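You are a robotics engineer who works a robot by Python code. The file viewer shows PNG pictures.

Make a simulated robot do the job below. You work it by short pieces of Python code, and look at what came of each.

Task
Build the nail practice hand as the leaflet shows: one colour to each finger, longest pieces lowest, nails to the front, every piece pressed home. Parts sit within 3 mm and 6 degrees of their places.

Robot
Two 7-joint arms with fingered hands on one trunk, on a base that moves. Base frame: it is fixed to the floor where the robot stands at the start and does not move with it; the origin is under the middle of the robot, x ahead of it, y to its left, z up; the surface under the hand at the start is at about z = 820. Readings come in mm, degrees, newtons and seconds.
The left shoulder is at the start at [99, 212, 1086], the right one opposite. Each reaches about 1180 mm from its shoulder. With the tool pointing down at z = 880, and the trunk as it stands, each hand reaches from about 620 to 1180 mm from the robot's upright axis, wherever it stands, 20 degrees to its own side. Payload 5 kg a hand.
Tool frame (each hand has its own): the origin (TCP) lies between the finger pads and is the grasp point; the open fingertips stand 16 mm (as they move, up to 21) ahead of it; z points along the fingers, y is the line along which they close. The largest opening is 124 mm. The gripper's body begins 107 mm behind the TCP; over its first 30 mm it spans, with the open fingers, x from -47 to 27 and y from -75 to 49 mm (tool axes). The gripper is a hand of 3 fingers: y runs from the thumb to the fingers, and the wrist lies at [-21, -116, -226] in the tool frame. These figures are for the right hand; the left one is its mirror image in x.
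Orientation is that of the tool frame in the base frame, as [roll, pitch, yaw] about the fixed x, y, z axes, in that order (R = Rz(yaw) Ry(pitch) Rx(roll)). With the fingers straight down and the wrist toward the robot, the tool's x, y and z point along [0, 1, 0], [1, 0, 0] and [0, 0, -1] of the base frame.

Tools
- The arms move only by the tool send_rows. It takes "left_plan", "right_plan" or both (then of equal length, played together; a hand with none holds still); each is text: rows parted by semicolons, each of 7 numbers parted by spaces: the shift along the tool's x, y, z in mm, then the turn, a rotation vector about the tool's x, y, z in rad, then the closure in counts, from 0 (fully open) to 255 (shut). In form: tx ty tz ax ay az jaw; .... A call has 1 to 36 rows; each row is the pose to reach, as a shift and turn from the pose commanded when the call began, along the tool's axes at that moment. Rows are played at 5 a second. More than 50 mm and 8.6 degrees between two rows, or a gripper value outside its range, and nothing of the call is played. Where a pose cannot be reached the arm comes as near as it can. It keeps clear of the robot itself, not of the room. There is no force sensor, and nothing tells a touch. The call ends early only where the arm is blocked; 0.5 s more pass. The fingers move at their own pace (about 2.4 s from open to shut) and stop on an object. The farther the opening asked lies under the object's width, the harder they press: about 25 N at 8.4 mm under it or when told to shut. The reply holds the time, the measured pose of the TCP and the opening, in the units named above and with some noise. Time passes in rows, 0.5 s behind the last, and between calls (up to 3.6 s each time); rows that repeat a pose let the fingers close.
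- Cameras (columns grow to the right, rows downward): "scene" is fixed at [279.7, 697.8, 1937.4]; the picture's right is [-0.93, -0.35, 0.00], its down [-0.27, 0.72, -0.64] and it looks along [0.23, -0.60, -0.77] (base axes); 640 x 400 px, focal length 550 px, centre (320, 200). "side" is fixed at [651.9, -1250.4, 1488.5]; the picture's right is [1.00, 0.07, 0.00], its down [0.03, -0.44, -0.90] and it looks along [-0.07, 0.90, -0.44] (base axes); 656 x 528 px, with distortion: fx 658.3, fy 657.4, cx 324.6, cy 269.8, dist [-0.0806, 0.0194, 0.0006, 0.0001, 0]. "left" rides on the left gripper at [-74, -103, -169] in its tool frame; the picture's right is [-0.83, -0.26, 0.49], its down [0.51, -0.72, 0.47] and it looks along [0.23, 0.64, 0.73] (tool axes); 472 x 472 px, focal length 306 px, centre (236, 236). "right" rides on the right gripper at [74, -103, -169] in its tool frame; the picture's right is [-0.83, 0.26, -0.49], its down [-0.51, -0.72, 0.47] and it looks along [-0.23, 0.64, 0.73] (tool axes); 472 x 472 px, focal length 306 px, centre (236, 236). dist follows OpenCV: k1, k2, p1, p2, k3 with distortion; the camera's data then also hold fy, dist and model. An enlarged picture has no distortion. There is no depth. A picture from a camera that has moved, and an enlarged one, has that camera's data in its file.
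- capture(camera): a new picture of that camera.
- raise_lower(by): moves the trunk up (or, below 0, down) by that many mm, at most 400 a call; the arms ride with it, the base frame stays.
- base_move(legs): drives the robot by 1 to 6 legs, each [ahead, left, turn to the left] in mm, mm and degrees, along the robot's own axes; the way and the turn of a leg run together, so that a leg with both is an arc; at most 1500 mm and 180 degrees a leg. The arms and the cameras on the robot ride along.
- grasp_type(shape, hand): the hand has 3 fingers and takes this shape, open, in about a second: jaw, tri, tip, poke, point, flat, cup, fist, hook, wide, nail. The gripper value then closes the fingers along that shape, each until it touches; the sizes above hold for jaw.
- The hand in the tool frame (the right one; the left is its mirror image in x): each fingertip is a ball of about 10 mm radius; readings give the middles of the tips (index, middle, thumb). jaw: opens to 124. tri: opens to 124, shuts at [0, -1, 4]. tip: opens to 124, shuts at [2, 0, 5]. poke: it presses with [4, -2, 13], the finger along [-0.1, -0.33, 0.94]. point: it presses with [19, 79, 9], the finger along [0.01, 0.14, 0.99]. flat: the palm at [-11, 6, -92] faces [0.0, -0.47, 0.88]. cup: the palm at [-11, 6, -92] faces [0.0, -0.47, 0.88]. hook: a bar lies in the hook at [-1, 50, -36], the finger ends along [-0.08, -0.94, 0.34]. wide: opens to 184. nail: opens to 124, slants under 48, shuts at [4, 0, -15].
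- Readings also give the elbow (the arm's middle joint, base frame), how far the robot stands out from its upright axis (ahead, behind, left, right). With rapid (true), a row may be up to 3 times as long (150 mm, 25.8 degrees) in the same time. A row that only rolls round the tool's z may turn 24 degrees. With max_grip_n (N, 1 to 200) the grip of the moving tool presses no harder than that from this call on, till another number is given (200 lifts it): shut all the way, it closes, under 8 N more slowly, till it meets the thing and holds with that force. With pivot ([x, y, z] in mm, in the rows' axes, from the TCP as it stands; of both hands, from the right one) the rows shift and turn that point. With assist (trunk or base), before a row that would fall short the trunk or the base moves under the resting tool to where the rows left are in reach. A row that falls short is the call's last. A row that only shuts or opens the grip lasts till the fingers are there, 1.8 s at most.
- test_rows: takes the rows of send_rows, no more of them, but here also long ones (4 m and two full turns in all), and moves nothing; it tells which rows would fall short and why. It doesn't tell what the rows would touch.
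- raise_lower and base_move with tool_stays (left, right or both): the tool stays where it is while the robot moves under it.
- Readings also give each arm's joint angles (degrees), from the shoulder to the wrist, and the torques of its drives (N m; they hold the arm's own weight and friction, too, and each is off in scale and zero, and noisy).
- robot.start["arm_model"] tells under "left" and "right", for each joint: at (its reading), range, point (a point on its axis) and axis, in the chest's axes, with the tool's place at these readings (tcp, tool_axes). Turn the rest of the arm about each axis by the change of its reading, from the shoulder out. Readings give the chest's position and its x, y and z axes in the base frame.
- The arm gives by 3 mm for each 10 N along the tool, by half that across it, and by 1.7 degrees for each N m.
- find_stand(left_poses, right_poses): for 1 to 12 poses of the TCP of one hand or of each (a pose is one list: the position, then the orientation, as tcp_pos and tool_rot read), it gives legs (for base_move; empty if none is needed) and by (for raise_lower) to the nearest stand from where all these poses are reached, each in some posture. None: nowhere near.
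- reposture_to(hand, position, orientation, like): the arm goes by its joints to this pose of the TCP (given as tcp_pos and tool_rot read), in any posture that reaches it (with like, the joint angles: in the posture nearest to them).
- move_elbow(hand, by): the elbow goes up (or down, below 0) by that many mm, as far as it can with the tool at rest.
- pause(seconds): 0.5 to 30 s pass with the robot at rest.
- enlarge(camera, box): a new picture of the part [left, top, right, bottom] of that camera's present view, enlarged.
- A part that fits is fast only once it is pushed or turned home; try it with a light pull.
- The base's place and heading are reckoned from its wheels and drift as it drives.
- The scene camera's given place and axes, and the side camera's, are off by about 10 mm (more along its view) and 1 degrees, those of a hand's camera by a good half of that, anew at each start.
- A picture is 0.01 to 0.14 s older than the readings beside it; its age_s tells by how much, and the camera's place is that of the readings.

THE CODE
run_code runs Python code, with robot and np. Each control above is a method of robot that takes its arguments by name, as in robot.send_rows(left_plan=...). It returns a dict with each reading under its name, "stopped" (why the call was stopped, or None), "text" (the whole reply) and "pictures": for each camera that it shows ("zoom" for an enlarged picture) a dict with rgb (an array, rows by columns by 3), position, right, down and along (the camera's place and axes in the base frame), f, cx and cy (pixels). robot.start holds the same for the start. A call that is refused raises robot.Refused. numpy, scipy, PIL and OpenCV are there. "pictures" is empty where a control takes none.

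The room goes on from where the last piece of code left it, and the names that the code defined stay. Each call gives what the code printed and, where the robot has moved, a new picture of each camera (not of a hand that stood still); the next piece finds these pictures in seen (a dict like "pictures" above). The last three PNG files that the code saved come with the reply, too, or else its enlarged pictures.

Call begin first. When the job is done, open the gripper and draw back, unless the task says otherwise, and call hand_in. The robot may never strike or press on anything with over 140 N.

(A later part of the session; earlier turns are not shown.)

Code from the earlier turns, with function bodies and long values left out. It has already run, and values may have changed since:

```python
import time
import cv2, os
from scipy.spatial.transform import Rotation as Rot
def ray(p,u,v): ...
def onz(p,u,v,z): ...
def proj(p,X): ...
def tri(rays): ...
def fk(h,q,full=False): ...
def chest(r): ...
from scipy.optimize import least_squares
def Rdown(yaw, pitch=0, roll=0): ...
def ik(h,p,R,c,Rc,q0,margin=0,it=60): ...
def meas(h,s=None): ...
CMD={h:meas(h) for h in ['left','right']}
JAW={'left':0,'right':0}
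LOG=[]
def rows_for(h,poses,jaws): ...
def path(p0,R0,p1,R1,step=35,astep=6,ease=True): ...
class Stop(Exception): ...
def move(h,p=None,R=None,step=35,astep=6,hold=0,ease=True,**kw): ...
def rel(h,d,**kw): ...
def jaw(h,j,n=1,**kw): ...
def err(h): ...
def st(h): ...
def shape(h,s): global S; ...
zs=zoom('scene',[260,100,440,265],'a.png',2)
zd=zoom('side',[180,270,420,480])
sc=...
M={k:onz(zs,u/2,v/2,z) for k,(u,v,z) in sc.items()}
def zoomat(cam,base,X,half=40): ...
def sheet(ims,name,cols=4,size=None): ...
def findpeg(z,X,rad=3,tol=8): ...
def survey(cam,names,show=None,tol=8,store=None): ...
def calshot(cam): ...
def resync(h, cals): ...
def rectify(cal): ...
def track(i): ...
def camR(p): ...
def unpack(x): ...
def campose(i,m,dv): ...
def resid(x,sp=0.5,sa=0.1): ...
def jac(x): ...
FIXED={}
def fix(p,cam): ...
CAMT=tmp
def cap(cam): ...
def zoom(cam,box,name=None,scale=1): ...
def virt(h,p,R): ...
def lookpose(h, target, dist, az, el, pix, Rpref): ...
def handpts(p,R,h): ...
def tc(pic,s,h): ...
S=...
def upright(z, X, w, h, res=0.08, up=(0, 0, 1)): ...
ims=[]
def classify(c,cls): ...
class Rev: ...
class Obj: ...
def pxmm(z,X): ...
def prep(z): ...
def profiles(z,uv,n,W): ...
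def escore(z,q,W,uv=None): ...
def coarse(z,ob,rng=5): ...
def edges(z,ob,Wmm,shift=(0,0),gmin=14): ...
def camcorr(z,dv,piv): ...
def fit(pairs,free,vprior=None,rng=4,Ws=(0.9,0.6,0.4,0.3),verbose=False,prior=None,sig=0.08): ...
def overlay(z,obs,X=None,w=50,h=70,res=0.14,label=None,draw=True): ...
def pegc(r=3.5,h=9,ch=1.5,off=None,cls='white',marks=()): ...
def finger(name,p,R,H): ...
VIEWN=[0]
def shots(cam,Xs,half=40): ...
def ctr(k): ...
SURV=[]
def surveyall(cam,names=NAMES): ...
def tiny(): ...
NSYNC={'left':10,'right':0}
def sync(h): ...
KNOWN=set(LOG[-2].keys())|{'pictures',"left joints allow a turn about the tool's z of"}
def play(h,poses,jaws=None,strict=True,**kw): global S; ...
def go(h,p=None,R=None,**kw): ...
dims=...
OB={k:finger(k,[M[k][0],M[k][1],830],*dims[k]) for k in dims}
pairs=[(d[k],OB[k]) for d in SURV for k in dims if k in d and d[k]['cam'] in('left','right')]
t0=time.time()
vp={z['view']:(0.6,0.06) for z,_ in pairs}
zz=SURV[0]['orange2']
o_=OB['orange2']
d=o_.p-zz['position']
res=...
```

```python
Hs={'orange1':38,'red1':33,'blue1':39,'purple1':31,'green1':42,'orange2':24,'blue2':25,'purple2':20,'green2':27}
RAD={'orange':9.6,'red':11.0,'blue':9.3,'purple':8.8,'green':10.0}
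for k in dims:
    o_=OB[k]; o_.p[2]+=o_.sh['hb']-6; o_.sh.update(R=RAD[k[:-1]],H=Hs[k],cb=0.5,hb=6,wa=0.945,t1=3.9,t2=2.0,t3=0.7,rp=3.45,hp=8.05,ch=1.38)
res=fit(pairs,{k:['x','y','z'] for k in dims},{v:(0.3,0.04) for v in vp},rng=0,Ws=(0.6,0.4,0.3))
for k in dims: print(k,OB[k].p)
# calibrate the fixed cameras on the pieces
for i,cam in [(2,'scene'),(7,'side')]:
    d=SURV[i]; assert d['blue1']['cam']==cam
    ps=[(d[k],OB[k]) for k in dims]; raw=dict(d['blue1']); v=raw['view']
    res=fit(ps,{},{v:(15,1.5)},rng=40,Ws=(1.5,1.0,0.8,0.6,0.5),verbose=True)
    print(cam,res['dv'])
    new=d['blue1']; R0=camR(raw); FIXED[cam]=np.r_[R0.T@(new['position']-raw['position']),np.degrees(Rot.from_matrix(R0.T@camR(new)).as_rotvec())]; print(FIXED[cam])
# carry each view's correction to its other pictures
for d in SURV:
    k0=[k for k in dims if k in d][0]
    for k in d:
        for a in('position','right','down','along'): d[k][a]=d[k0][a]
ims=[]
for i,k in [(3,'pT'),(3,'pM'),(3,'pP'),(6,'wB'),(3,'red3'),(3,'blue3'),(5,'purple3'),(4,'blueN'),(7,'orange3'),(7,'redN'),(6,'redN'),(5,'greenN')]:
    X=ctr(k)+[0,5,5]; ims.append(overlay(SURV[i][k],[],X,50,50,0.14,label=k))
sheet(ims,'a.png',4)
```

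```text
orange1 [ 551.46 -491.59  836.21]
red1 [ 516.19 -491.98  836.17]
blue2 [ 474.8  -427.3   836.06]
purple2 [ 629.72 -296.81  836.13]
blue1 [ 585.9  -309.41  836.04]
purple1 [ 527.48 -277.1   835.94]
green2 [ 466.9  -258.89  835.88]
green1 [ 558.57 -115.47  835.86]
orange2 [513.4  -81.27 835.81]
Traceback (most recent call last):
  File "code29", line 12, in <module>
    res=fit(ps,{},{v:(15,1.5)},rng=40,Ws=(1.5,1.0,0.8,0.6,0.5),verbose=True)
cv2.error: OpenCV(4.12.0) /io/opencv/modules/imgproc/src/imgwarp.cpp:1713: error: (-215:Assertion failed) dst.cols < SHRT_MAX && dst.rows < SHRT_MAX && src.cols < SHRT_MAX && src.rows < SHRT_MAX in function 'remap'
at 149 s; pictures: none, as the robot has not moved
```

```python
man={'scene':(zs,{k:sc[k][:2] for k in dims}),'side':(zd,{'orange2':(668,77),'green1':(771,81),'green2':(490,295),'purple1':(651,318),'blue1':(808,352),'blue2':(434,581),'red1':(535,696),'orange1':(653,686)})}
def rawpose(z,rawp):
    for a in('position','right','down','along'): z[a]=np.array(rawp[a])
for i,cam in [(2,'scene'),(7,'side')]:
    zz,pts=man[cam]; d=SURV[i]; assert d['blue1']['cam']==cam
    def f(x):
        FIXED[cam]=x; q=fix(zz,cam)
        return np.r_[np.concatenate([proj(q,OB[k].p+[0,0,OB[k].sh['H']+4])-np.array(pts[k])/2 for k in pts]),x/[10,10,15,1,1,1]]
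    s_=least_squares(f,np.zeros(6)); FIXED[cam]=s_.x; print(cam,s_.x,np.abs(s_.fun[:-6]).max())
    for k in d: rawpose(d[k],fix(zz,cam))
    ps=[(d[k],OB[k]) for k in dims]; v=d['blue1']['view']
    res=fit(ps,{},{v:(10,1)},rng=3,Ws=(1.5,1.0,0.8,0.6,0.5)); print([(i['n'],round(i['rms'],2)) for i in res['info'].values()])
    new=d['blue1']; R0=camR(zz); FIXED[cam]=np.r_[R0.T@(new['position']-zz['position']),np.degrees(Rot.from_matrix(R0.T@camR(new)).as_rotvec())]; print(FIXED[cam])
for d in SURV:
    k0=[k for k in dims if k in d][0]
    for k in d: rawpose(d[k],d[k0])
ims=[]
for i,k in [(3,'pT'),(3,'pM'),(3,'pP'),(6,'wB'),(3,'red3'),(3,'blue3'),(5,'purple3'),(4,'blueN'),(7,'orange3'),(7,'redN'),(6,'redN'),(5,'greenN')]:
    X=ctr(k)+[0,5,5]; ims.append(overlay(SURV[i][k],[],X,50,50,0.14,label=k))
sheet(ims,'a.png',4)
```

```text
scene [ 1.02 -9.83 12.81  0.56  0.19 -0.31] 0.651792642144585
[(220, 0.13), (214, 0.14), (157, 0.15), (138, 0.15), (203, 0.13), (180, 0.13), (155, 0.15), (207, 0.13), (164, 0.14)]
[ -3.85 -17.32  12.64   0.28   0.38  -0.5 ]
side [-3.21  3.17 -7.47 -0.31 -0.14  0.46] 0.44540365655367964
[(205, 0.13), (206, 0.14), (172, 0.14), (22, 0.13), (220, 0.12), (190, 0.11), (177, 0.11), (190, 0.15), (146, 0.17)]
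[-3.39  3.12 -6.84 -0.31 -0.13  0.48]
at 149 s; pictures: a.png
```

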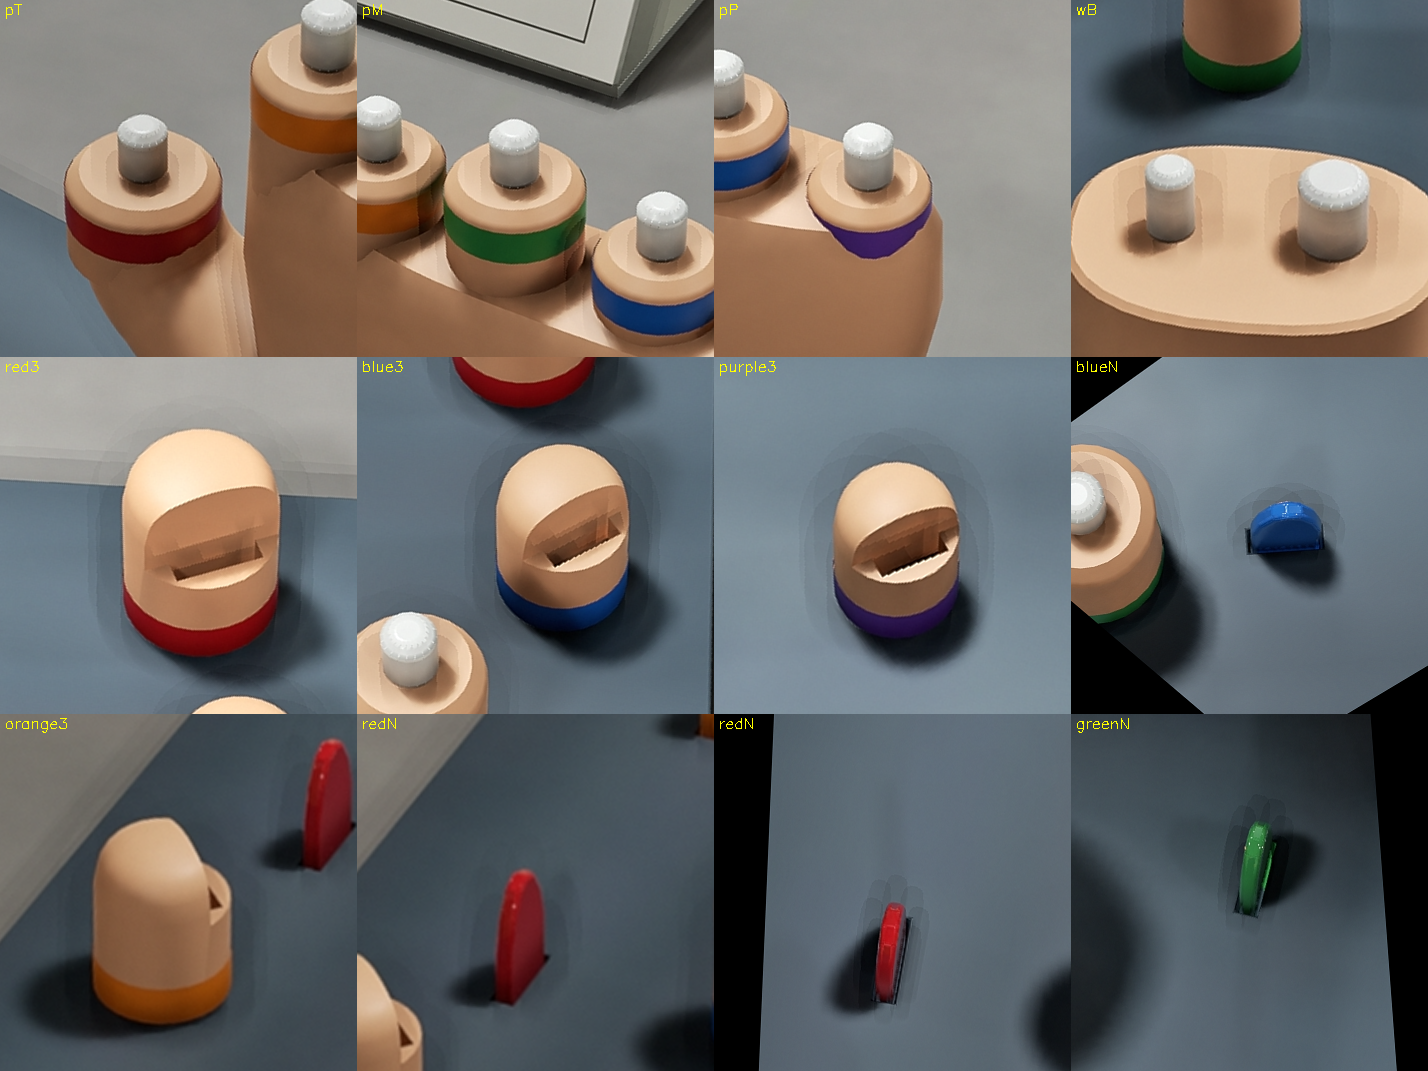

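```python
def knuck(col,off=None):
    R=RAD[col]
    return Rev(lambda s:[(R,-s['kb']-3),(R,-s['kb']),(R-s['k3'],-s['kb']*0.45),(R-s['k2'],0)],[col,'skin','skin'],marks=[(1,col,'skin')],off=off,keep=lambda sh,X:X[:,2]>(off(sh)[2] if off else 0)-sh['kb']-2.9)
COL={'pT':'red','pI':'orange','pM':'green','pR':'blue','pP':'purple'}
PSH=dict(kb=2.5,k2=2.0,k3=0.5,rp=3.45,hp=8.05,ch=1.38)
KN={k:Obj(k,[knuck(COL[k]),pegc()],M[k]+[-0.8,4.5,0],None,PSH) for k in COL}
KN['wB']=Obj('wB',[pegc()],M['wB']+[-1.5,6,-1],None,dict(rp=5,hp=12,ch=1.5)); KN['wS']=Obj('wS',[pegc()],M['wS']+[-1.5,6,-1],None,dict(rp=3.5,hp=12,ch=1.4))
pic={'pT':'pT','pI':'pM','pM':'pM','pR':'pM','pP':'pP','wB':'wB','wS':'wB'}
ps=[(d[pic[k]],KN[k]) for i,d in enumerate(SURV) for k in KN if pic[k] in d and i not in(2,)]
res=fit(ps,{k:['x','y','z'] for k in KN},rng=4)
res=fit(ps,{k:['x','y','z']+(['kb','k2','k3'] if k[0]=='p' else ['rp','hp','ch']) for k in KN},rng=1.5,Ws=(0.8,0.6,0.4,0.3),prior={k:dict(kb=1,k2=.5,k3=.3,rp=.5,hp=2,ch=.5) for k in KN})
for k in KN: print(k,KN[k].p,{a:round(float(b),2) for a,b in KN[k].sh.items()})
sheet([overlay(z,ob,ob.p+[0,0,2],w=28,h=28,res=0.17) for z,ob in ps],'a.png',10)
```

```text
pT [ 646.69 -347.25  893.12] {'kb': 2.52, 'k2': 1.99, 'k3': 0.78, 'rp': 3.45, 'hp': 8.05, 'ch': 1.38}
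pI [ 641.06 -376.6   927.04] {'kb': 2.45, 'k2': 1.96, 'k3': 0.78, 'rp': 3.45, 'hp': 8.05, 'ch': 1.38}
pM [ 636.92 -398.64  931.03] {'kb': 2.5, 'k2': 1.93, 'k3': 0.78, 'rp': 3.45, 'hp': 8.05, 'ch': 1.38}
pR [ 632.61 -421.18  927.08] {'kb': 2.53, 'k2': 1.96, 'k3': 0.74, 'rp': 3.45, 'hp': 8.05, 'ch': 1.38}
pP [ 628.59 -442.72  920.11] {'kb': 2.55, 'k2': 1.81, 'k3': 0.71, 'rp': 3.45, 'hp': 8.05, 'ch': 1.38}
wB [ 544.49 -205.39  879.58] {'rp': 4.89, 'hp': 11.33, 'ch': 1.42}
wS [ 523.43 -196.3   879.51] {'rp': 3.45, 'hp': 11.35, 'ch': 1.36}
at 149 s; pictures: a.png
```

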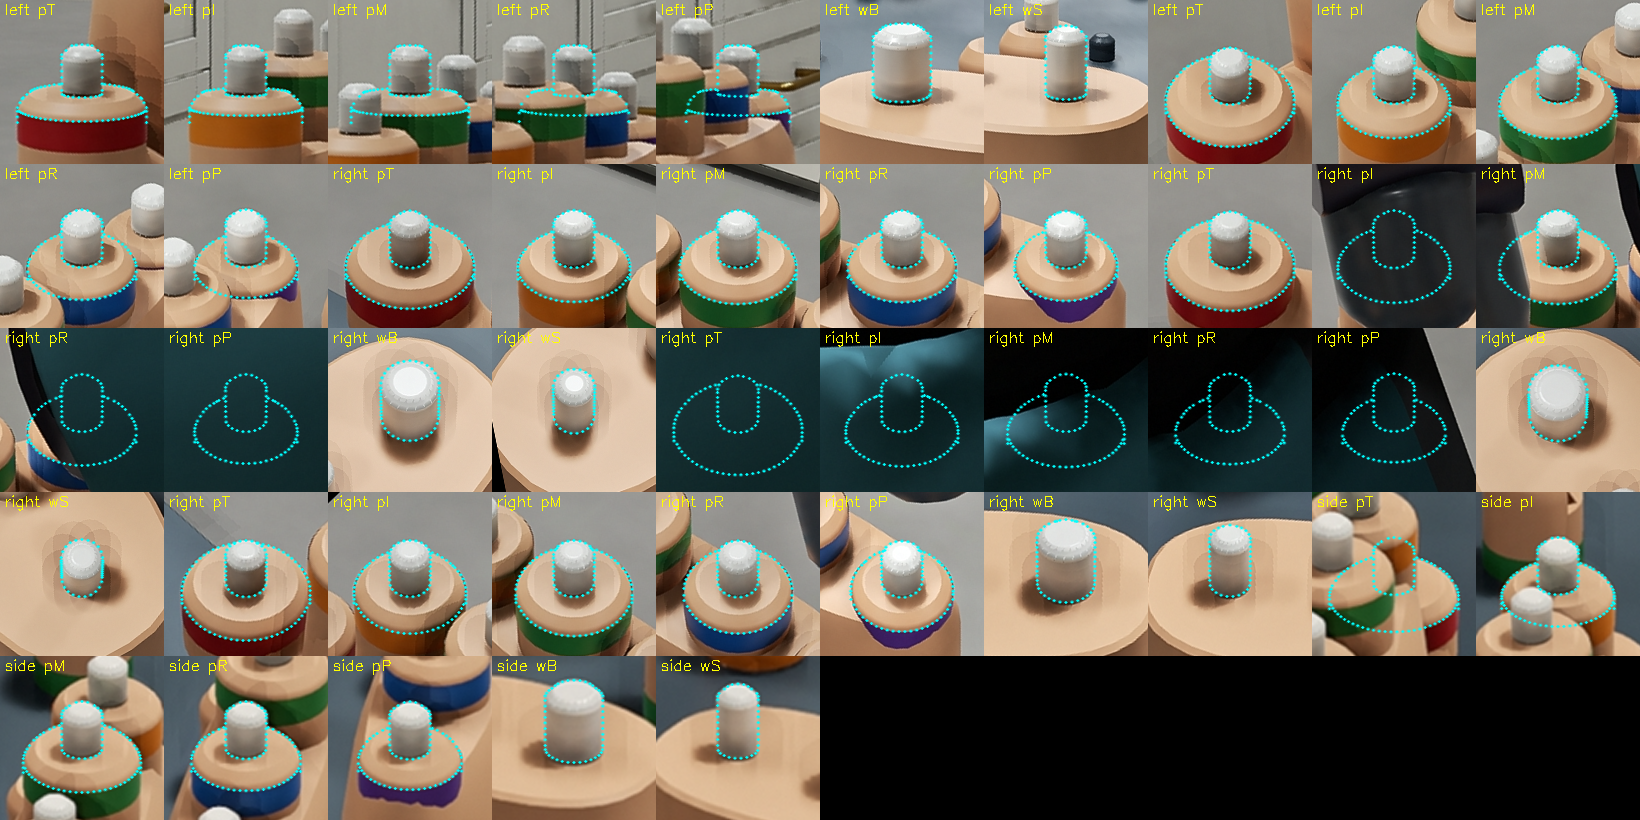

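```python
BC=np.array([695,275,840.])
p,R=lookpose('left',BC,340,112,28,(360,150),Rdown(-55,-10,0)); print(p,Rot.from_matrix(R).as_euler('xyz',degrees=True)); print(handpts(p,R,'left'))
go('left',p+[0,0,80],R); go('left',p,R,hold=3); st('left')
go('right',[650,-100,1120],Rdown(10)); go('right',[690,190,1000],Rdown(20),hold=3); st('right')
BV=[]
for cam in ['left','right','side','scene']:
    a=shots(cam,[BC],45)[0]; b_=shots(cam,[BC],95 if cam in('left','right') else 45)[0]; b_['view']=a['view']; BV.append((a,b_))
sheet([overlay(a,[],BC,70,50,0.18) for a,_ in BV]+[overlay(a,[],BC,175,125,0.45) for _,a in BV],'a.png',4)
```

```text
[728.98 469.57 877.39] [161.96   0.98  36.78]
[[ 731.56  465.71  863.12]
 [ 688.83  522.66  855.71]
 [ 769.12  416.48  899.06]
 [ 640.3   628.36 1055.98]
 [ 581.5   546.94 1007.43]
 [ 711.74  495.34  972.46]]
left at [729.1 471.2 877.4] [162.1, 0.8, 36.8] err [0.11 1.43 0.01] [ 0.19 -0.05  0.02] w 0.0 tips [[-7.5, -6.0, -69.4], [14.4, -8.9, -70.0], [-26.7, 20.1, -23.4]] q [93.3, 72.1, -92.3, 80.3, 148.8, -41.4, -82.8] chest [41.9, -0.1, 1291.9]
right at [689.5 189.8 999. ] [179.9, 0.3, 109.9] err [-0.38 -0.15 -0.75] [-0.19 -0.15 -0.07] w 45.4 tips [[0.2, 35.7, 4.8], [-14.1, -4.2, -57.2], [0.2, -35.9, 3.9]] q [120.6, 14.0, -105.7, 102.7, 56.2, -64.5, 80.8] chest [42.3, -0.8, 1291.4]
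at 159 s; pictures: scene, right, left, side, a.png
```

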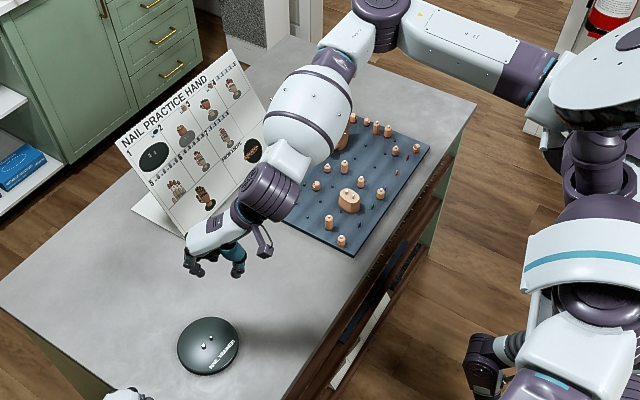

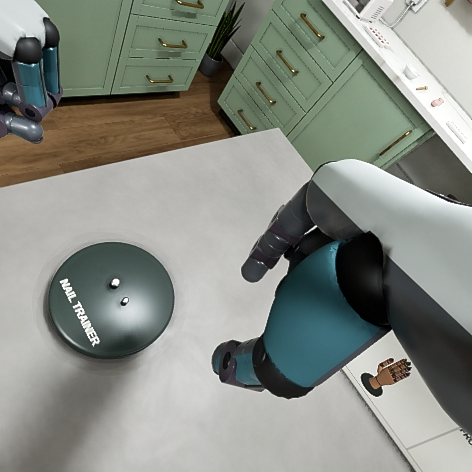

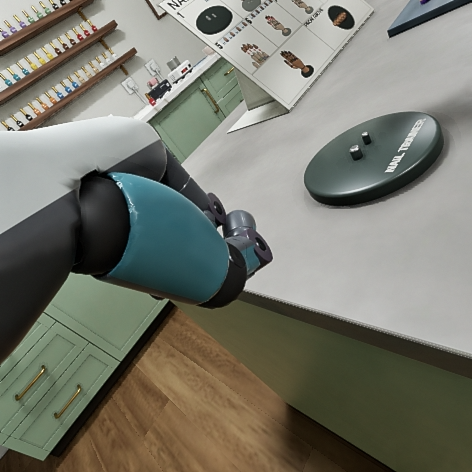

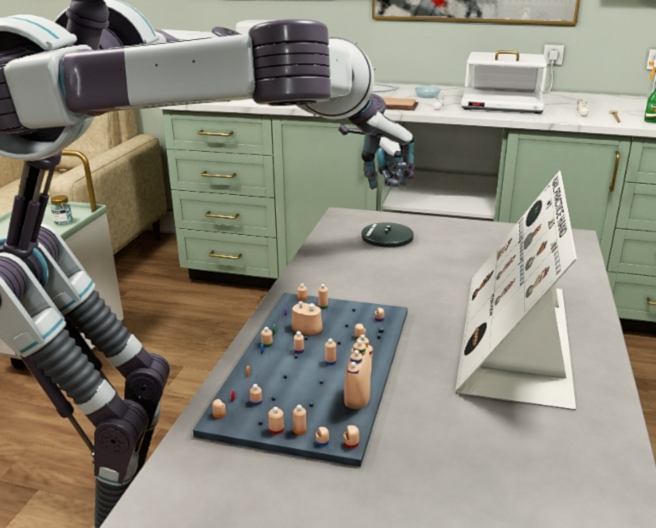

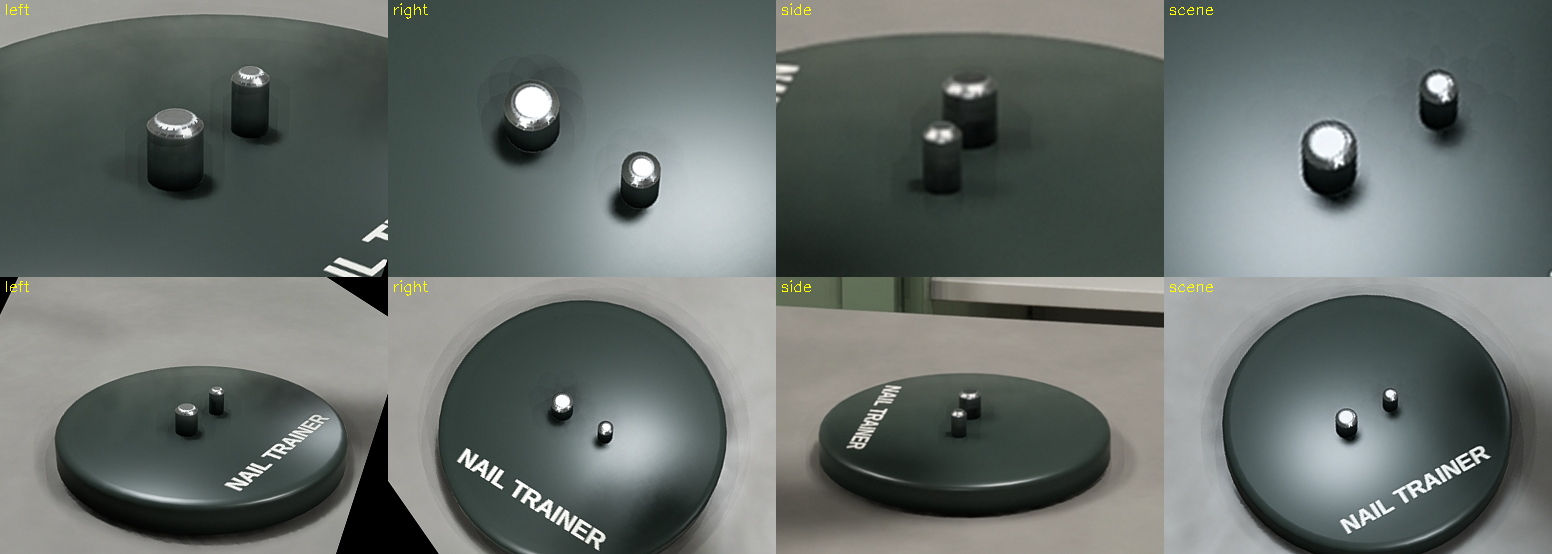

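```python
def uvpt(z,X,w,h,res,u,v):
    q=upright(z,X,w,h,res); return ray(q,u,v)
big=tri([uvpt(BV[0][0],BC,70,50,0.18,175,117),uvpt(BV[1][0],BC,70,50,0.18,531-388,102)]); sm=tri([uvpt(BV[0][0],BC,70,50,0.18,250,72),uvpt(BV[1][0],BC,70,50,0.18,641-388,167)]); print(big,sm)
def Rz(a): return Rot.from_euler('z',a,degrees=True).as_matrix()
d=big[0]-sm[0]; YAW=np.degrees(np.arctan2(-d[0],d[1])); print(YAW,np.linalg.norm(d))
def pg2(rk,yk,zk,cls):
    return Rev(lambda s:[(s[rk],0),(s[rk],s['hp']-s['ch']),(s[rk]-s['ch'],s['hp'])],[cls,cls],off=lambda s:np.array([0,s[yk],s[zk] if zk else 0]))
disc=Rev(lambda s:[(s['Rd'],-s['T']),(s['Rd'],-s['cd']),(s['Rd']-0.3*s['cd'],-0.3*s['cd']),(s['Rd']-s['cd'],0)],['dark','dark','dark'],keep=lambda sh,X:X[:,2]>-sh['T']+1)
BASE=Obj('base',[disc,pg2('rb','yb',None,'any'),pg2('rs','ys',None,'any')],(big[0]+sm[0])/2-[0,0,11.3],Rz(YAW),dict(Rd=65,T=12,cd=2,rb=4.92,rs=3.45,hp=11.35,ch=1.4,yb=11.5,ys=-11.5))
ps=[(z,BASE) for a in BV for z in a]
vp={BV[0][0]['view']:(0.6,0.06),BV[1][0]['view']:(0.6,0.06),BV[2][0]['view']:(5,0.2),BV[3][0]['view']:(5,0.2)}
res=fit(ps,{'base':['x','y','z','rz','Rd','yb','ys']},vp,rng=5,Ws=(1.5,1,0.6,0.5),verbose=True)
res=fit(ps,{'base':['x','y','z','rz','Rd','yb','ys','cd','hp']},{v:(0.3,0.03) for v in vp},rng=0,Ws=(1,0.6,0.5,0.4),verbose=True)
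def yawof(R): return np.degrees(np.arctan2(R[1,0],R[0,0]))
print(BASE.p,yawof(BASE.R),BASE.sh,res['dv'])
sheet([overlay(a,BASE,BASE.p,70,50,0.18) for a,_ in BV]+[overlay(a,BASE,BASE.p,175,125,0.45) for _,a in BV],'a.png',4)
```

```text
(array([694.95, 284.51, 849.02]), [0.2723057366328809, 0.2723057366328097]) (array([689.42, 262.35, 848.78]), [0.2989852452127821, 0.2989852452125477])
-14.017860473014023 22.84031130628269
   left base score 0.58 n 231 / 249 rms 0.113
   left base score 0.97 n 397 / 458 rms 0.137
   right base score 0.40 n 161 / 195 rms 0.131
   right base score 0.94 n 431 / 501 rms 0.124
   side base score 0.98 n 379 / 412 rms 0.116
   side base score 0.98 n 382 / 413 rms 0.116
   scene base score 0.98 n 412 / 469 rms 0.121
   scene base score 0.98 n 412 / 469 rms 0.121
   left base score -1.00 n 223 / 246 rms 0.111
   left base score -1.00 n 387 / 468 rms 0.147
   right base score -1.00 n 165 / 196 rms 0.123
   right base score -1.00 n 429 / 489 rms 0.120
   side base score -1.00 n 353 / 416 rms 0.132
   side base score -1.00 n 353 / 416 rms 0.132
   scene base score -1.00 n 419 / 457 rms 0.109
   scene base score -1.00 n 421 / 457 rms 0.108
[692.58 273.45 835.58] -14.150936427687654 {'Rd': np.float64(65.71362471556984), 'T': 12, 'cd': np.float64(3.041590949291922), 'rb': 4.92, 'rs': 3.45, 'hp': np.float64(10.173275499178649), 'ch': 1.4, 'yb': np.float64(10.996319870526829), 'ys': np.float64(-12.014300549609526)} {10: array([ 0.08, -0.09,  0.08,  0.01,  0.  ,  0.  ]), 12: array([-0.04, -0.  , -0.16,  0.  , -0.01,  0.  ]), 14: array([ 0.01,  0.01,  0.06,  0.  ,  0.  , -0.  ]), 16: array([-0.04,  0.08,  0.02,  0.  ,  0.  , -0.  ])}
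at 159 s; pictures: a.png
```

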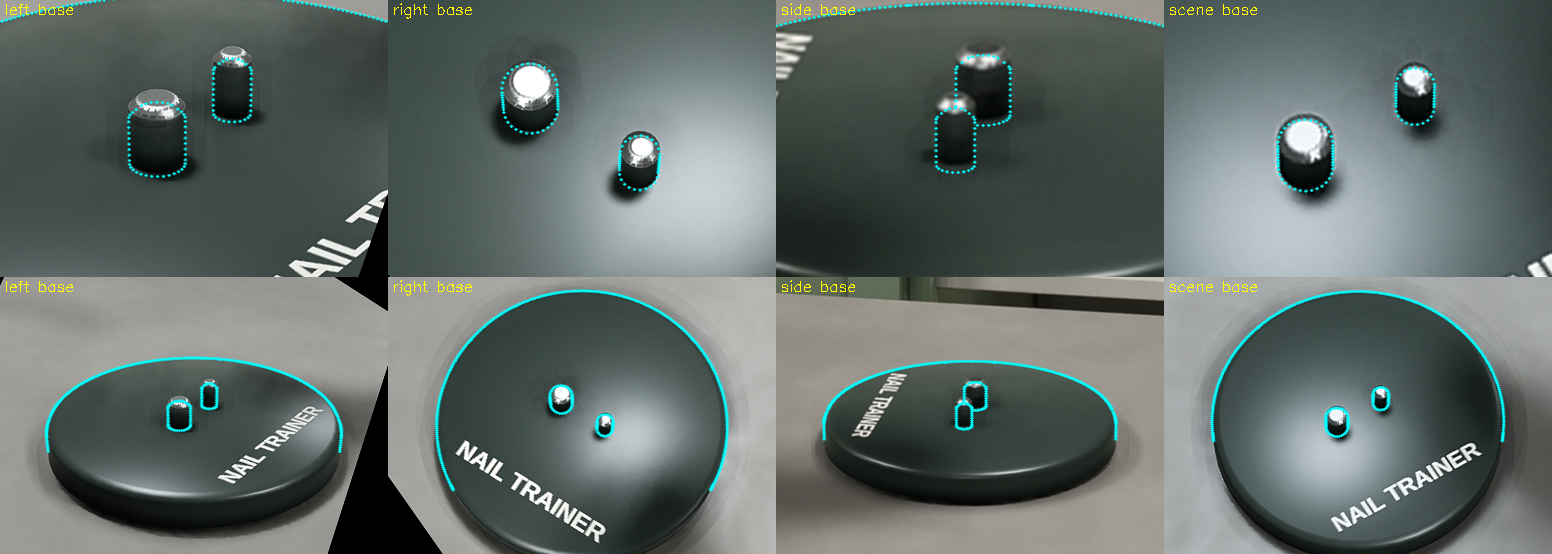

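```python
BASE.sh.update(hp=12.4,yb=11,ys=-12); 
res=fit(ps,{'base':['x','y','z','rz','Rd','cd','hp']},{v:(0.3,0.03) for v in vp},rng=0,Ws=(0.6,0.5,0.4))
print(BASE.p,yawof(BASE.R),BASE.sh)
RAW={'scene':zs,'side':zd}
for i,j,cam in [(2,3,'scene'),(7,2,'side')]:
    # least squares on where the fitted things appear
    pts=[(OB[k].p+[0,0,h],SURV[i][k]) for k in dims for h in(0,30)]+[(BASE.p+[a,b,0],BV[j][0]) for a in(-50,50) for b in(-50,50)]*3
    zz=RAW[cam]
    def f(x):
        FIXED[cam]=x; q=fix(zz,cam); out=[]
        for X,z in pts:
            d1=camR(q).T@(X-q['position']); d2=camR(z).T@(X-z['position']); out+=list((d1[:2]/d1[2]-d2[:2]/d2[2])*d1[2]/0.2)
        return np.r_[out,x/[10,10,15,1,1,1]]
    s_=least_squares(f,np.zeros(6)); FIXED[cam]=s_.x; print(cam,s_.x,np.abs(s_.fun[:-6]).max()*0.2)
d=KN['wB'].p-KN['wS'].p; wy=np.degrees(np.arctan2(-d[0],d[1])); wc=KN['wB'].p-d/np.linalg.norm(d)*11; print(wy,wc,np.linalg.norm(d))
WR=Obj('wrist',[pg2('rb','yb','H','white'),pg2('rs','ys','H','white')],[wc[0],wc[1],836],Rz(wy),dict(rb=4.9,rs=3.45,hp=11.35,ch=1.4,yb=11,ys=-12,H=43.55))
def ortho(z,O,e1,e2,w,h,res=0.1,grid=5):
    gx,gy=np.meshgrid((np.arange(int(w/res))+.5)*res-w/2,(np.arange(int(h/res))+.5)*res-h/2)
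    uv=proj(z,np.array(O)+gx[...,None]*np.array(e1)-gy[...,None]*np.array(e2)).astype(np.float32)-.5
    im=cv2.remap(z['rgb'],uv[...,0],uv[...,1],cv2.INTER_CUBIC)
    if grid:
        o2=im.copy()
        for a in np.arange(-int(w/2/grid),int(w/2/grid)+1)*grid: x_=int((a+w/2)/res); cv2.line(o2,(x_,0),(x_,9999),(255,0,0) if a==0 else (0,255,255),1)
        for a in np.arange(-int(h/2/grid),int(h/2/grid)+1)*grid: y_=int((a+h/2)/res); cv2.line(o2,(0,y_),(9999,y_),(255,0,0) if a==0 else (0,255,255),1)
        im=cv2.addWeighted(im,0.6,o2,0.4,0)
    return im
ims=[ortho(SURV[5]['wB'],wc,-WR.R[:,1],WR.R[:,0],80,60,0.15),ortho(SURV[2]['wB'],wc,-WR.R[:,1],WR.R[:,0],80,60,0.15),ortho(SURV[2]['wB'],WR.p+[0,0,3],-WR.R[:,1],WR.R[:,0],80,60,0.15),ortho(SURV[7]['wB'],WR.p+[0,0,25],-WR.R[:,1],[0,0,1],80,70,0.15)]
sheet(ims,'a.png',2)
```

```text
[692.6  273.41 835.72] -14.16577315662001 {'Rd': np.float64(65.71889014773893), 'T': 12, 'cd': np.float64(3.294253995495469), 'rb': 4.92, 'rs': 3.45, 'hp': np.float64(12.620880656282356), 'ch': 1.4, 'yb': 11, 'ys': -12}
scene [ -5.74 -20.93   7.49   0.12   0.45  -0.64] 0.4953411065330727
side [-4.19  3.64 -7.04 -0.28 -0.1   0.42] 0.7074206387914926
-113.36496537123591 [ 534.39 -201.03  879.55] 22.936529963149965
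at 159 s; pictures: a.png
```

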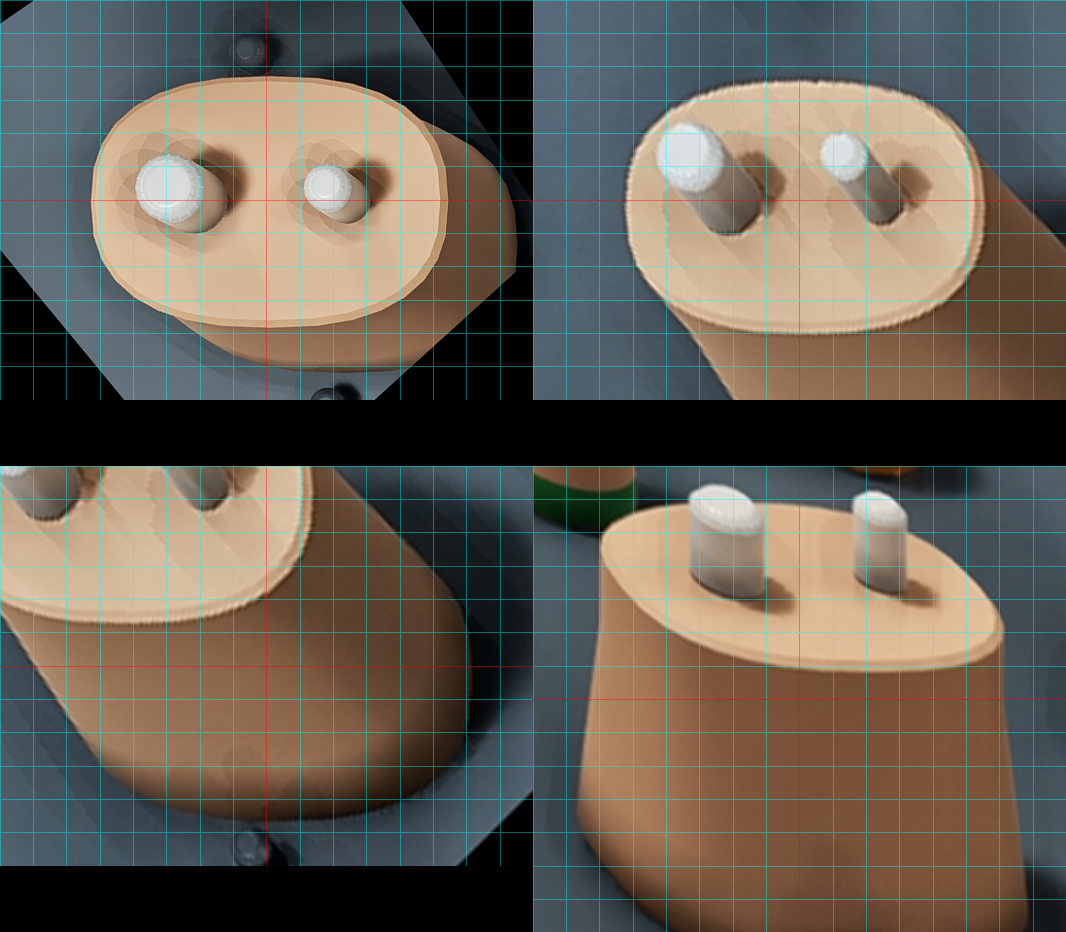

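```python
def toolpose(z):
    t,Rm=CAMT[z['cam']]; R=camR(z)@Rm.T; return z['position']-R@t,R
def center(ob):
    return ob.p+ob.R@np.array(ob.sh['c']) if 'c' in ob.sh else ob.p+ob.R@[0,0,ob.sh.get('H',0)/2+3]
WR.sh['c']=(0,0,48); WR.sh['sz']=25; BASE.sh['c']=(0,0,0); BASE.sh['sz']=72
def grab(cam,obs,base=None):
    b=base or cap(cam)
    if 'view' not in b: VIEWN[0]+=1; b['view']=VIEWN[0]
    out=[]; H,W=b['rgb'].shape[:2]
    for ob in obs:
        X=center(ob)
        if (X-b['position'])@b['along']<50: continue
        u,v=proj(b,X)
        if not(5<u<W-5 and 5<v<H-5): continue
        sz=ob.sh.get('sz',max(ob.sh.get('H',0)/2+12,18)); half=min(max(H//12+1,int(sz*1.15*pxmm(b,X))),H//2)
        for z,_ in out:
            uu=proj(z,X); s=pxmm(z,X)*sz*0.9; h_,w_=z['rgb'].shape[:2]
            if s<uu[0]<w_-s and s<uu[1]<h_-s and z['f']/b['f']>0.8*H/2/half: break
        else:
            z=zoomat(cam,b,X,half); z['view']=b['view']
        out.append((z,ob))
    return out
def localize(obs,cam='right',show=None,verbose=False):
    ps=grab(cam,obs); res=fit(ps,{},{ps[0][0]['view']:(0.7,0.07)},rng=3,verbose=verbose)
    if show: sheet([overlay(z,ob,center(ob),w=50,h=60,res=0.2) for z,ob in ps],show,6)
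    return toolpose(ps[0][0])
def rotdiff(Ra,Rb): return np.degrees(Rot.from_matrix(Ra@Rb.T).as_rotvec())
def servo(p,R,obs,n=3,tol=0.35,show=None):
    for i in range(n):
        pt,Rt=localize(obs,show=show); e=np.array(p)-pt; a=rotdiff(R,Rt); print(' servo err',e,a,'reading-true',meas('right')[0]-pt)
        if (np.abs(e).max()<tol and np.abs(a).max()<0.3) or i==n-1: break
        move('right',CMD['right'][0]+e,R@Rt.T@CMD['right'][1],hold=2)
    return pt,Rt
def w2j(w): return 255*(1-w/124)
go('right',[600,-150,1020],Rdown(-10)); shape('right','tri'); jaw('right',w2j(76),2)
Rg=Rdown(wy+90); pg_=WR.p+[0,0,30]
go('right',pg_+[0,0,90],Rg); go('right',pg_+[0,0,45],Rg,hold=3); st('right')
pt,Rt=servo(pg_+[0,0,45],Rg,[WR,OB['green1'],OB['purple1'],OB['blue1'],OB['purple2'],OB['orange2']],show='a.png')
```

```text
right at [ 533.9 -199.5  909.7] [-179.7, 0.0, 66.9] err [-0.42  1.31 -1.11] [0.1  0.24 0.23] w 75.0 tips [[12.1, 47.1, 5.3], [-12.5, 47.6, 5.3], [0.0, -48.8, 3.6]] q [117.6, 55.5, -118.9, 139.3, 37.4, -86.5, 116.1] chest [43.6, -0.4, 1289.0]
 servo err [ 0.88 -0.06 -0.7 ] [-0.06 -0.23 -0.11] reading-true [ 0.39  1.47 -2.  ]
 servo err [-0.77  0.24  0.13] [ 0.24  0.4  -0.11] reading-true [0.54 0.47 0.23]
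 servo err [0.48 0.59 0.09] [-0.06 -0.21  0.4 ] reading-true [ 0.19  0.63 -0.81]
at 170 s; pictures: scene, right, side, a.png
```

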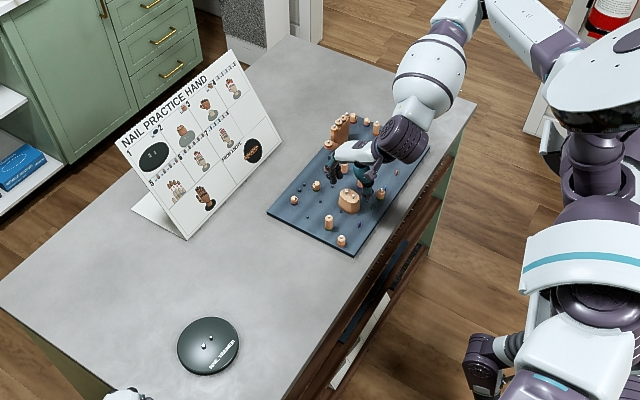

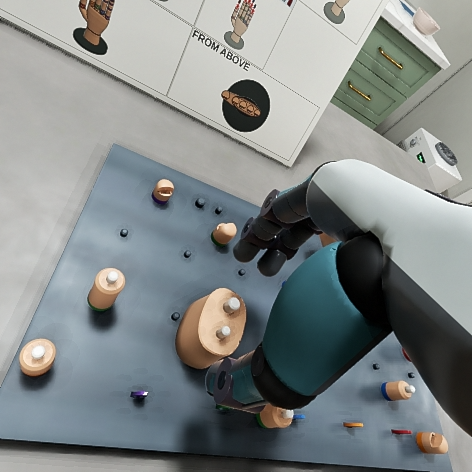

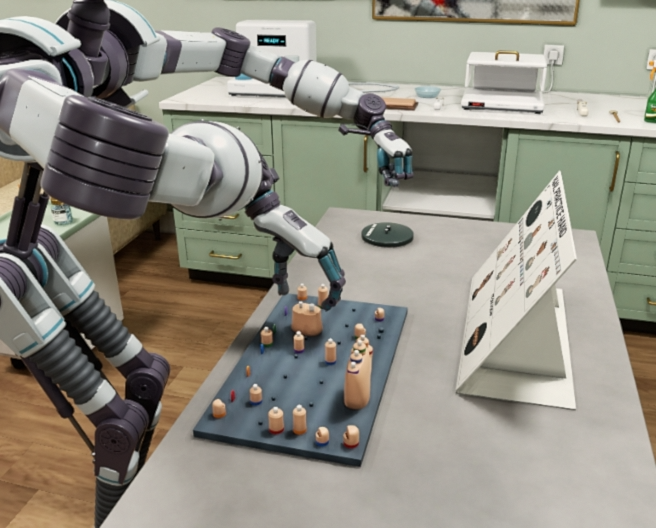

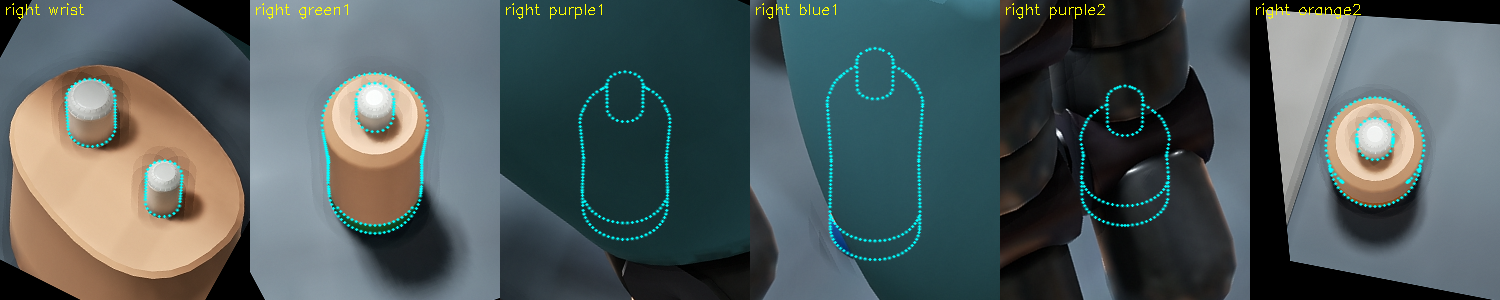

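```python
LO=[WR,OB['green1'],OB['orange2']]
def probe(tag):
    pt,Rt=localize(LO); print('%-14s'%tag,'true-cmd',pt-CMD['right'][0],rotdiff(Rt,CMD['right'][1]),'true',pt,'q',S['right_joint angles'])
probe('again')
for i in range(2): S=robot.pause(seconds=1); probe('pause')
for i in range(3): move('right',hold=2); probe('null')
for i in range(4): rel('right',[0.3,0,0],hold=2); probe('x+.3')
for i in range(4): rel('right',[-0.3,0,0],hold=2); probe('x-.3')
for i in range(3): rel('right',[0,0.3,0],hold=2); probe('y+.3')
for i in range(3): rel('right',[0,0,-2],hold=2); probe('z-2')
tiny()
```

```text
again          true-cmd [-0.52 -0.98  0.67] [-0.14 -0.01 -0.22] true [ 533.91 -201.62  910.93] q [117.4, 55.4, -118.7, 139.1, 37.5, -86.8, 116.4]
pause          true-cmd [-0.57 -0.91  0.74] [-0.13 -0.02 -0.19] true [ 533.86 -201.54  910.99] q [117.4, 55.4, -118.7, 139.1, 37.5, -86.8, 116.4]
pause          true-cmd [-0.6  -0.9   0.74] [-0.13 -0.01 -0.19] true [ 533.83 -201.54  910.99] q [117.4, 55.4, -118.7, 139.1, 37.5, -86.8, 116.4]
null           true-cmd [-0.59 -0.91  0.74] [-0.13 -0.02 -0.2 ] true [ 533.84 -201.54  910.99] q [117.4, 55.4, -118.7, 139.1, 37.5, -86.8, 116.4]
null           true-cmd [-0.59 -0.93  0.73] [-0.13 -0.01 -0.2 ] true [ 533.84 -201.56  910.98] q [117.4, 55.4, -118.7, 139.1, 37.5, -86.8, 116.4]
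null           true-cmd [-0.59 -0.92  0.71] [-0.13 -0.01 -0.2 ] true [ 533.84 -201.55  910.96] q [117.4, 55.4, -118.7, 139.1, 37.5, -86.8, 116.4]
x+.3           true-cmd [-0.9  -0.91  0.73] [-0.14 -0.01 -0.2 ] true [ 533.83 -201.55  910.98] q [117.4, 55.4, -118.7, 139.1, 37.5, -86.8, 116.4]
x+.3           true-cmd [-1.2  -0.91  0.73] [-0.13 -0.01 -0.2 ] true [ 533.83 -201.55  910.99] q [117.4, 55.4, -118.7, 139.1, 37.5, -86.8, 116.4]
x+.3           true-cmd [-1.49 -0.91  0.73] [-0.13 -0.02 -0.2 ] true [ 533.83 -201.54  910.98] q [117.4, 55.4, -118.7, 139.1, 37.5, -86.8, 116.4]
x+.3           true-cmd [-0.72 -0.52  0.76] [-0.13  0.03 -0.2 ] true [ 534.91 -201.16  911.01] q [117.4, 55.3, -118.7, 139.0, 37.6, -86.7, 116.4]
x-.3           true-cmd [-0.55 -0.54  0.78] [-0.12  0.02 -0.2 ] true [ 534.78 -201.18  911.03] q [117.4, 55.3, -118.7, 139.0, 37.5, -86.7, 116.4]
x-.3           true-cmd [-1.27 -0.98  0.78] [-0.12  0.   -0.22] true [ 533.76 -201.62  911.04] q [117.3, 55.4, -118.7, 139.2, 37.5, -86.8, 116.4]
x-.3           true-cmd [-0.92 -0.9   0.79] [-0.13  0.   -0.22] true [ 533.81 -201.54  911.04] q [117.3, 55.4, -118.7, 139.1, 37.5, -86.8, 116.4]
x-.3           true-cmd [-0.62 -0.9   0.82] [-0.13 -0.   -0.22] true [ 533.81 -201.54  911.07] q [117.3, 55.4, -118.7, 139.1, 37.5, -86.8, 116.4]
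y+.3           true-cmd [-0.9  -0.22  0.72] [-0.11 -0.02 -0.17] true [ 533.53 -200.56  910.97] q [117.3, 55.3, -118.6, 139.2, 37.5, -86.9, 116.5]
y+.3           true-cmd [-0.92 -0.6   0.75] [-0.12 -0.01 -0.18] true [ 533.51 -200.64  911.  ] q [117.3, 55.3, -118.6, 139.2, 37.5, -86.9, 116.5]
y+.3           true-cmd [-0.9  -0.93  0.76] [-0.12 -0.01 -0.18] true [ 533.53 -200.66  911.01] q [117.3, 55.3, -118.6, 139.2, 37.5, -86.9, 116.5]
z-2            true-cmd [-0.89 -0.97  0.64] [-0.09  0.01 -0.19] true [ 533.53 -200.7   908.89] q [117.0, 55.2, -118.7, 139.1, 37.3, -86.9, 116.6]
z-2            true-cmd [-0.97 -0.92  0.61] [-0.09  0.05 -0.21] true [ 533.46 -200.65  906.87] q [116.8, 55.2, -118.8, 139.0, 37.0, -86.8, 116.7]
z-2            true-cmd [-1.08 -0.8   0.7 ] [-0.14  0.02 -0.22] true [ 533.35 -200.53  904.95] q [116.3, 54.9, -119.4, 138.5, 36.4, -86.4, 117.1]
at 184 s; pictures: scene, right, side, t.png
```

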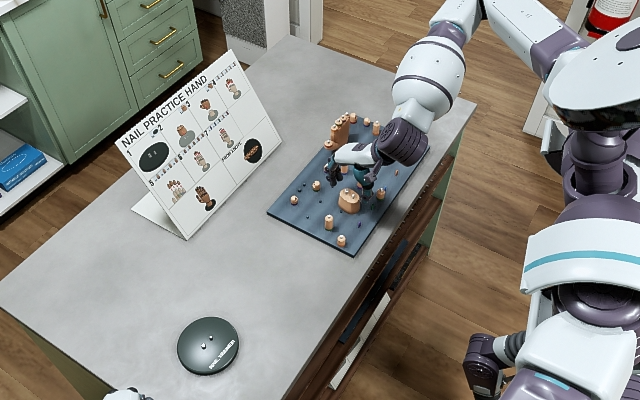

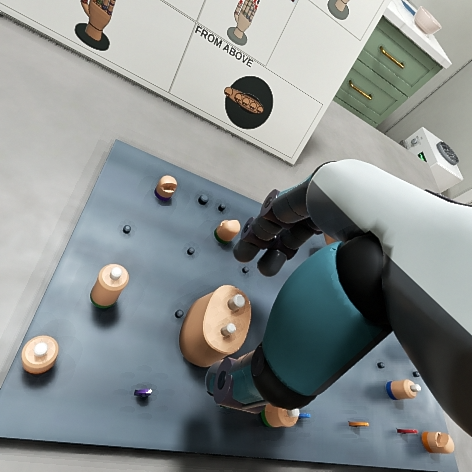

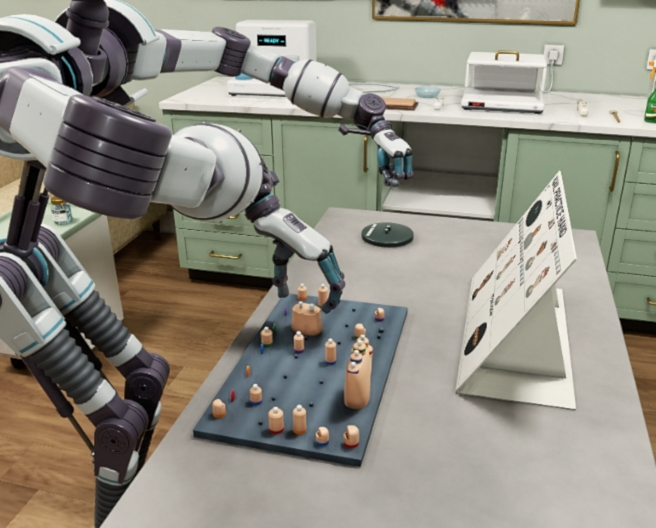

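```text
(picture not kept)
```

```python
def fine(p,R=None,up=2.5,**kw):
    R=CMD['right'][1] if R is None else R; p=np.array(p,float)
    return play('right',[(p+[0,0,up],R),(p+[0,0,up],R),(p,R),(p,R),(p,R)],**kw)
def servo(p,R,obs,n=3,tol=0.3,show=None,atol=0.35):
    for i in range(n):
        pt,Rt=localize(obs,show=show); e=np.array(p)-pt; a=rotdiff(R,Rt); print(' servo err',e,a)
        if (np.abs(e).max()<tol and np.abs(a).max()<atol) or i==n-1: break
        fine(CMD['right'][0]+e,R@Rt.T@CMD['right'][1] if np.abs(a).max()>atol else None)
    return pt,Rt
pt,Rt=localize(LO)
move('right',CMD['right'][0]+pg_-pt,step=8,hold=2)
pt,Rt=servo(pg_,Rg,LO,n=2); st('right')
jaw('right',w2j(60),1); jaw('right',255,3,max_grip_n=18); st('right')
ps=grab('right',LO); 
w0=WR.copy(); res=fit(ps,{'wrist':['x','y','rz']},{ps[0][0]['view']:(0.7,0.07)},rng=3,verbose=True); print(WR.p-w0.p,rotdiff(WR.R,w0.R))
z=shots('side',[pg_],45)[0]
sheet([overlay(ps[0][0],WR,center(WR),70,70,0.14),overlay(z,WR,pg_,120,100,0.2)],'a.png')
```

```text
servo err [-0.79 -0.24 -0.11] [-0.09 -0.28  0.37]
 servo err [0.14 0.21 0.11] [-0.29  0.18 -0.09]
right at [ 535.9 -199.9  865.7] [-180.0, -0.3, 66.8] err [1.23 0.57 0.51] [ 0.17 -0.05 -0.03] w 75.0 tips [[12.1, 47.1, 5.3], [-12.5, 47.6, 5.3], [0.0, -48.8, 3.6]] q [112.4, 54.0, -121.2, 136.3, 31.0, -84.5, 118.6] chest [42.1, 0.7, 1290.9]
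right at [ 535.8 -199.9  865.5] [-180.0, -0.3, 66.8] err [1.13 0.57 0.31] [ 0.17 -0.05 -0.03] w 46.4 tips [[11.7, 32.9, 5.0], [-13.1, 33.1, 4.7], [-0.7, -35.2, 3.9]] q [112.4, 54.0, -121.2, 136.3, 31.0, -84.5, 118.6] chest [42.2, 0.8, 1290.9]
   right wrist score 0.59 n 73 / 75 rms 0.073
   right green1 score 0.89 n 233 / 252 rms 0.109
   right orange2 score 0.73 n 131 / 142 rms 0.110
[ 0.95 -0.75  0.  ] [ 0.    0.   -0.23]
at 190 s; pictures: scene, right, side, a.png
```

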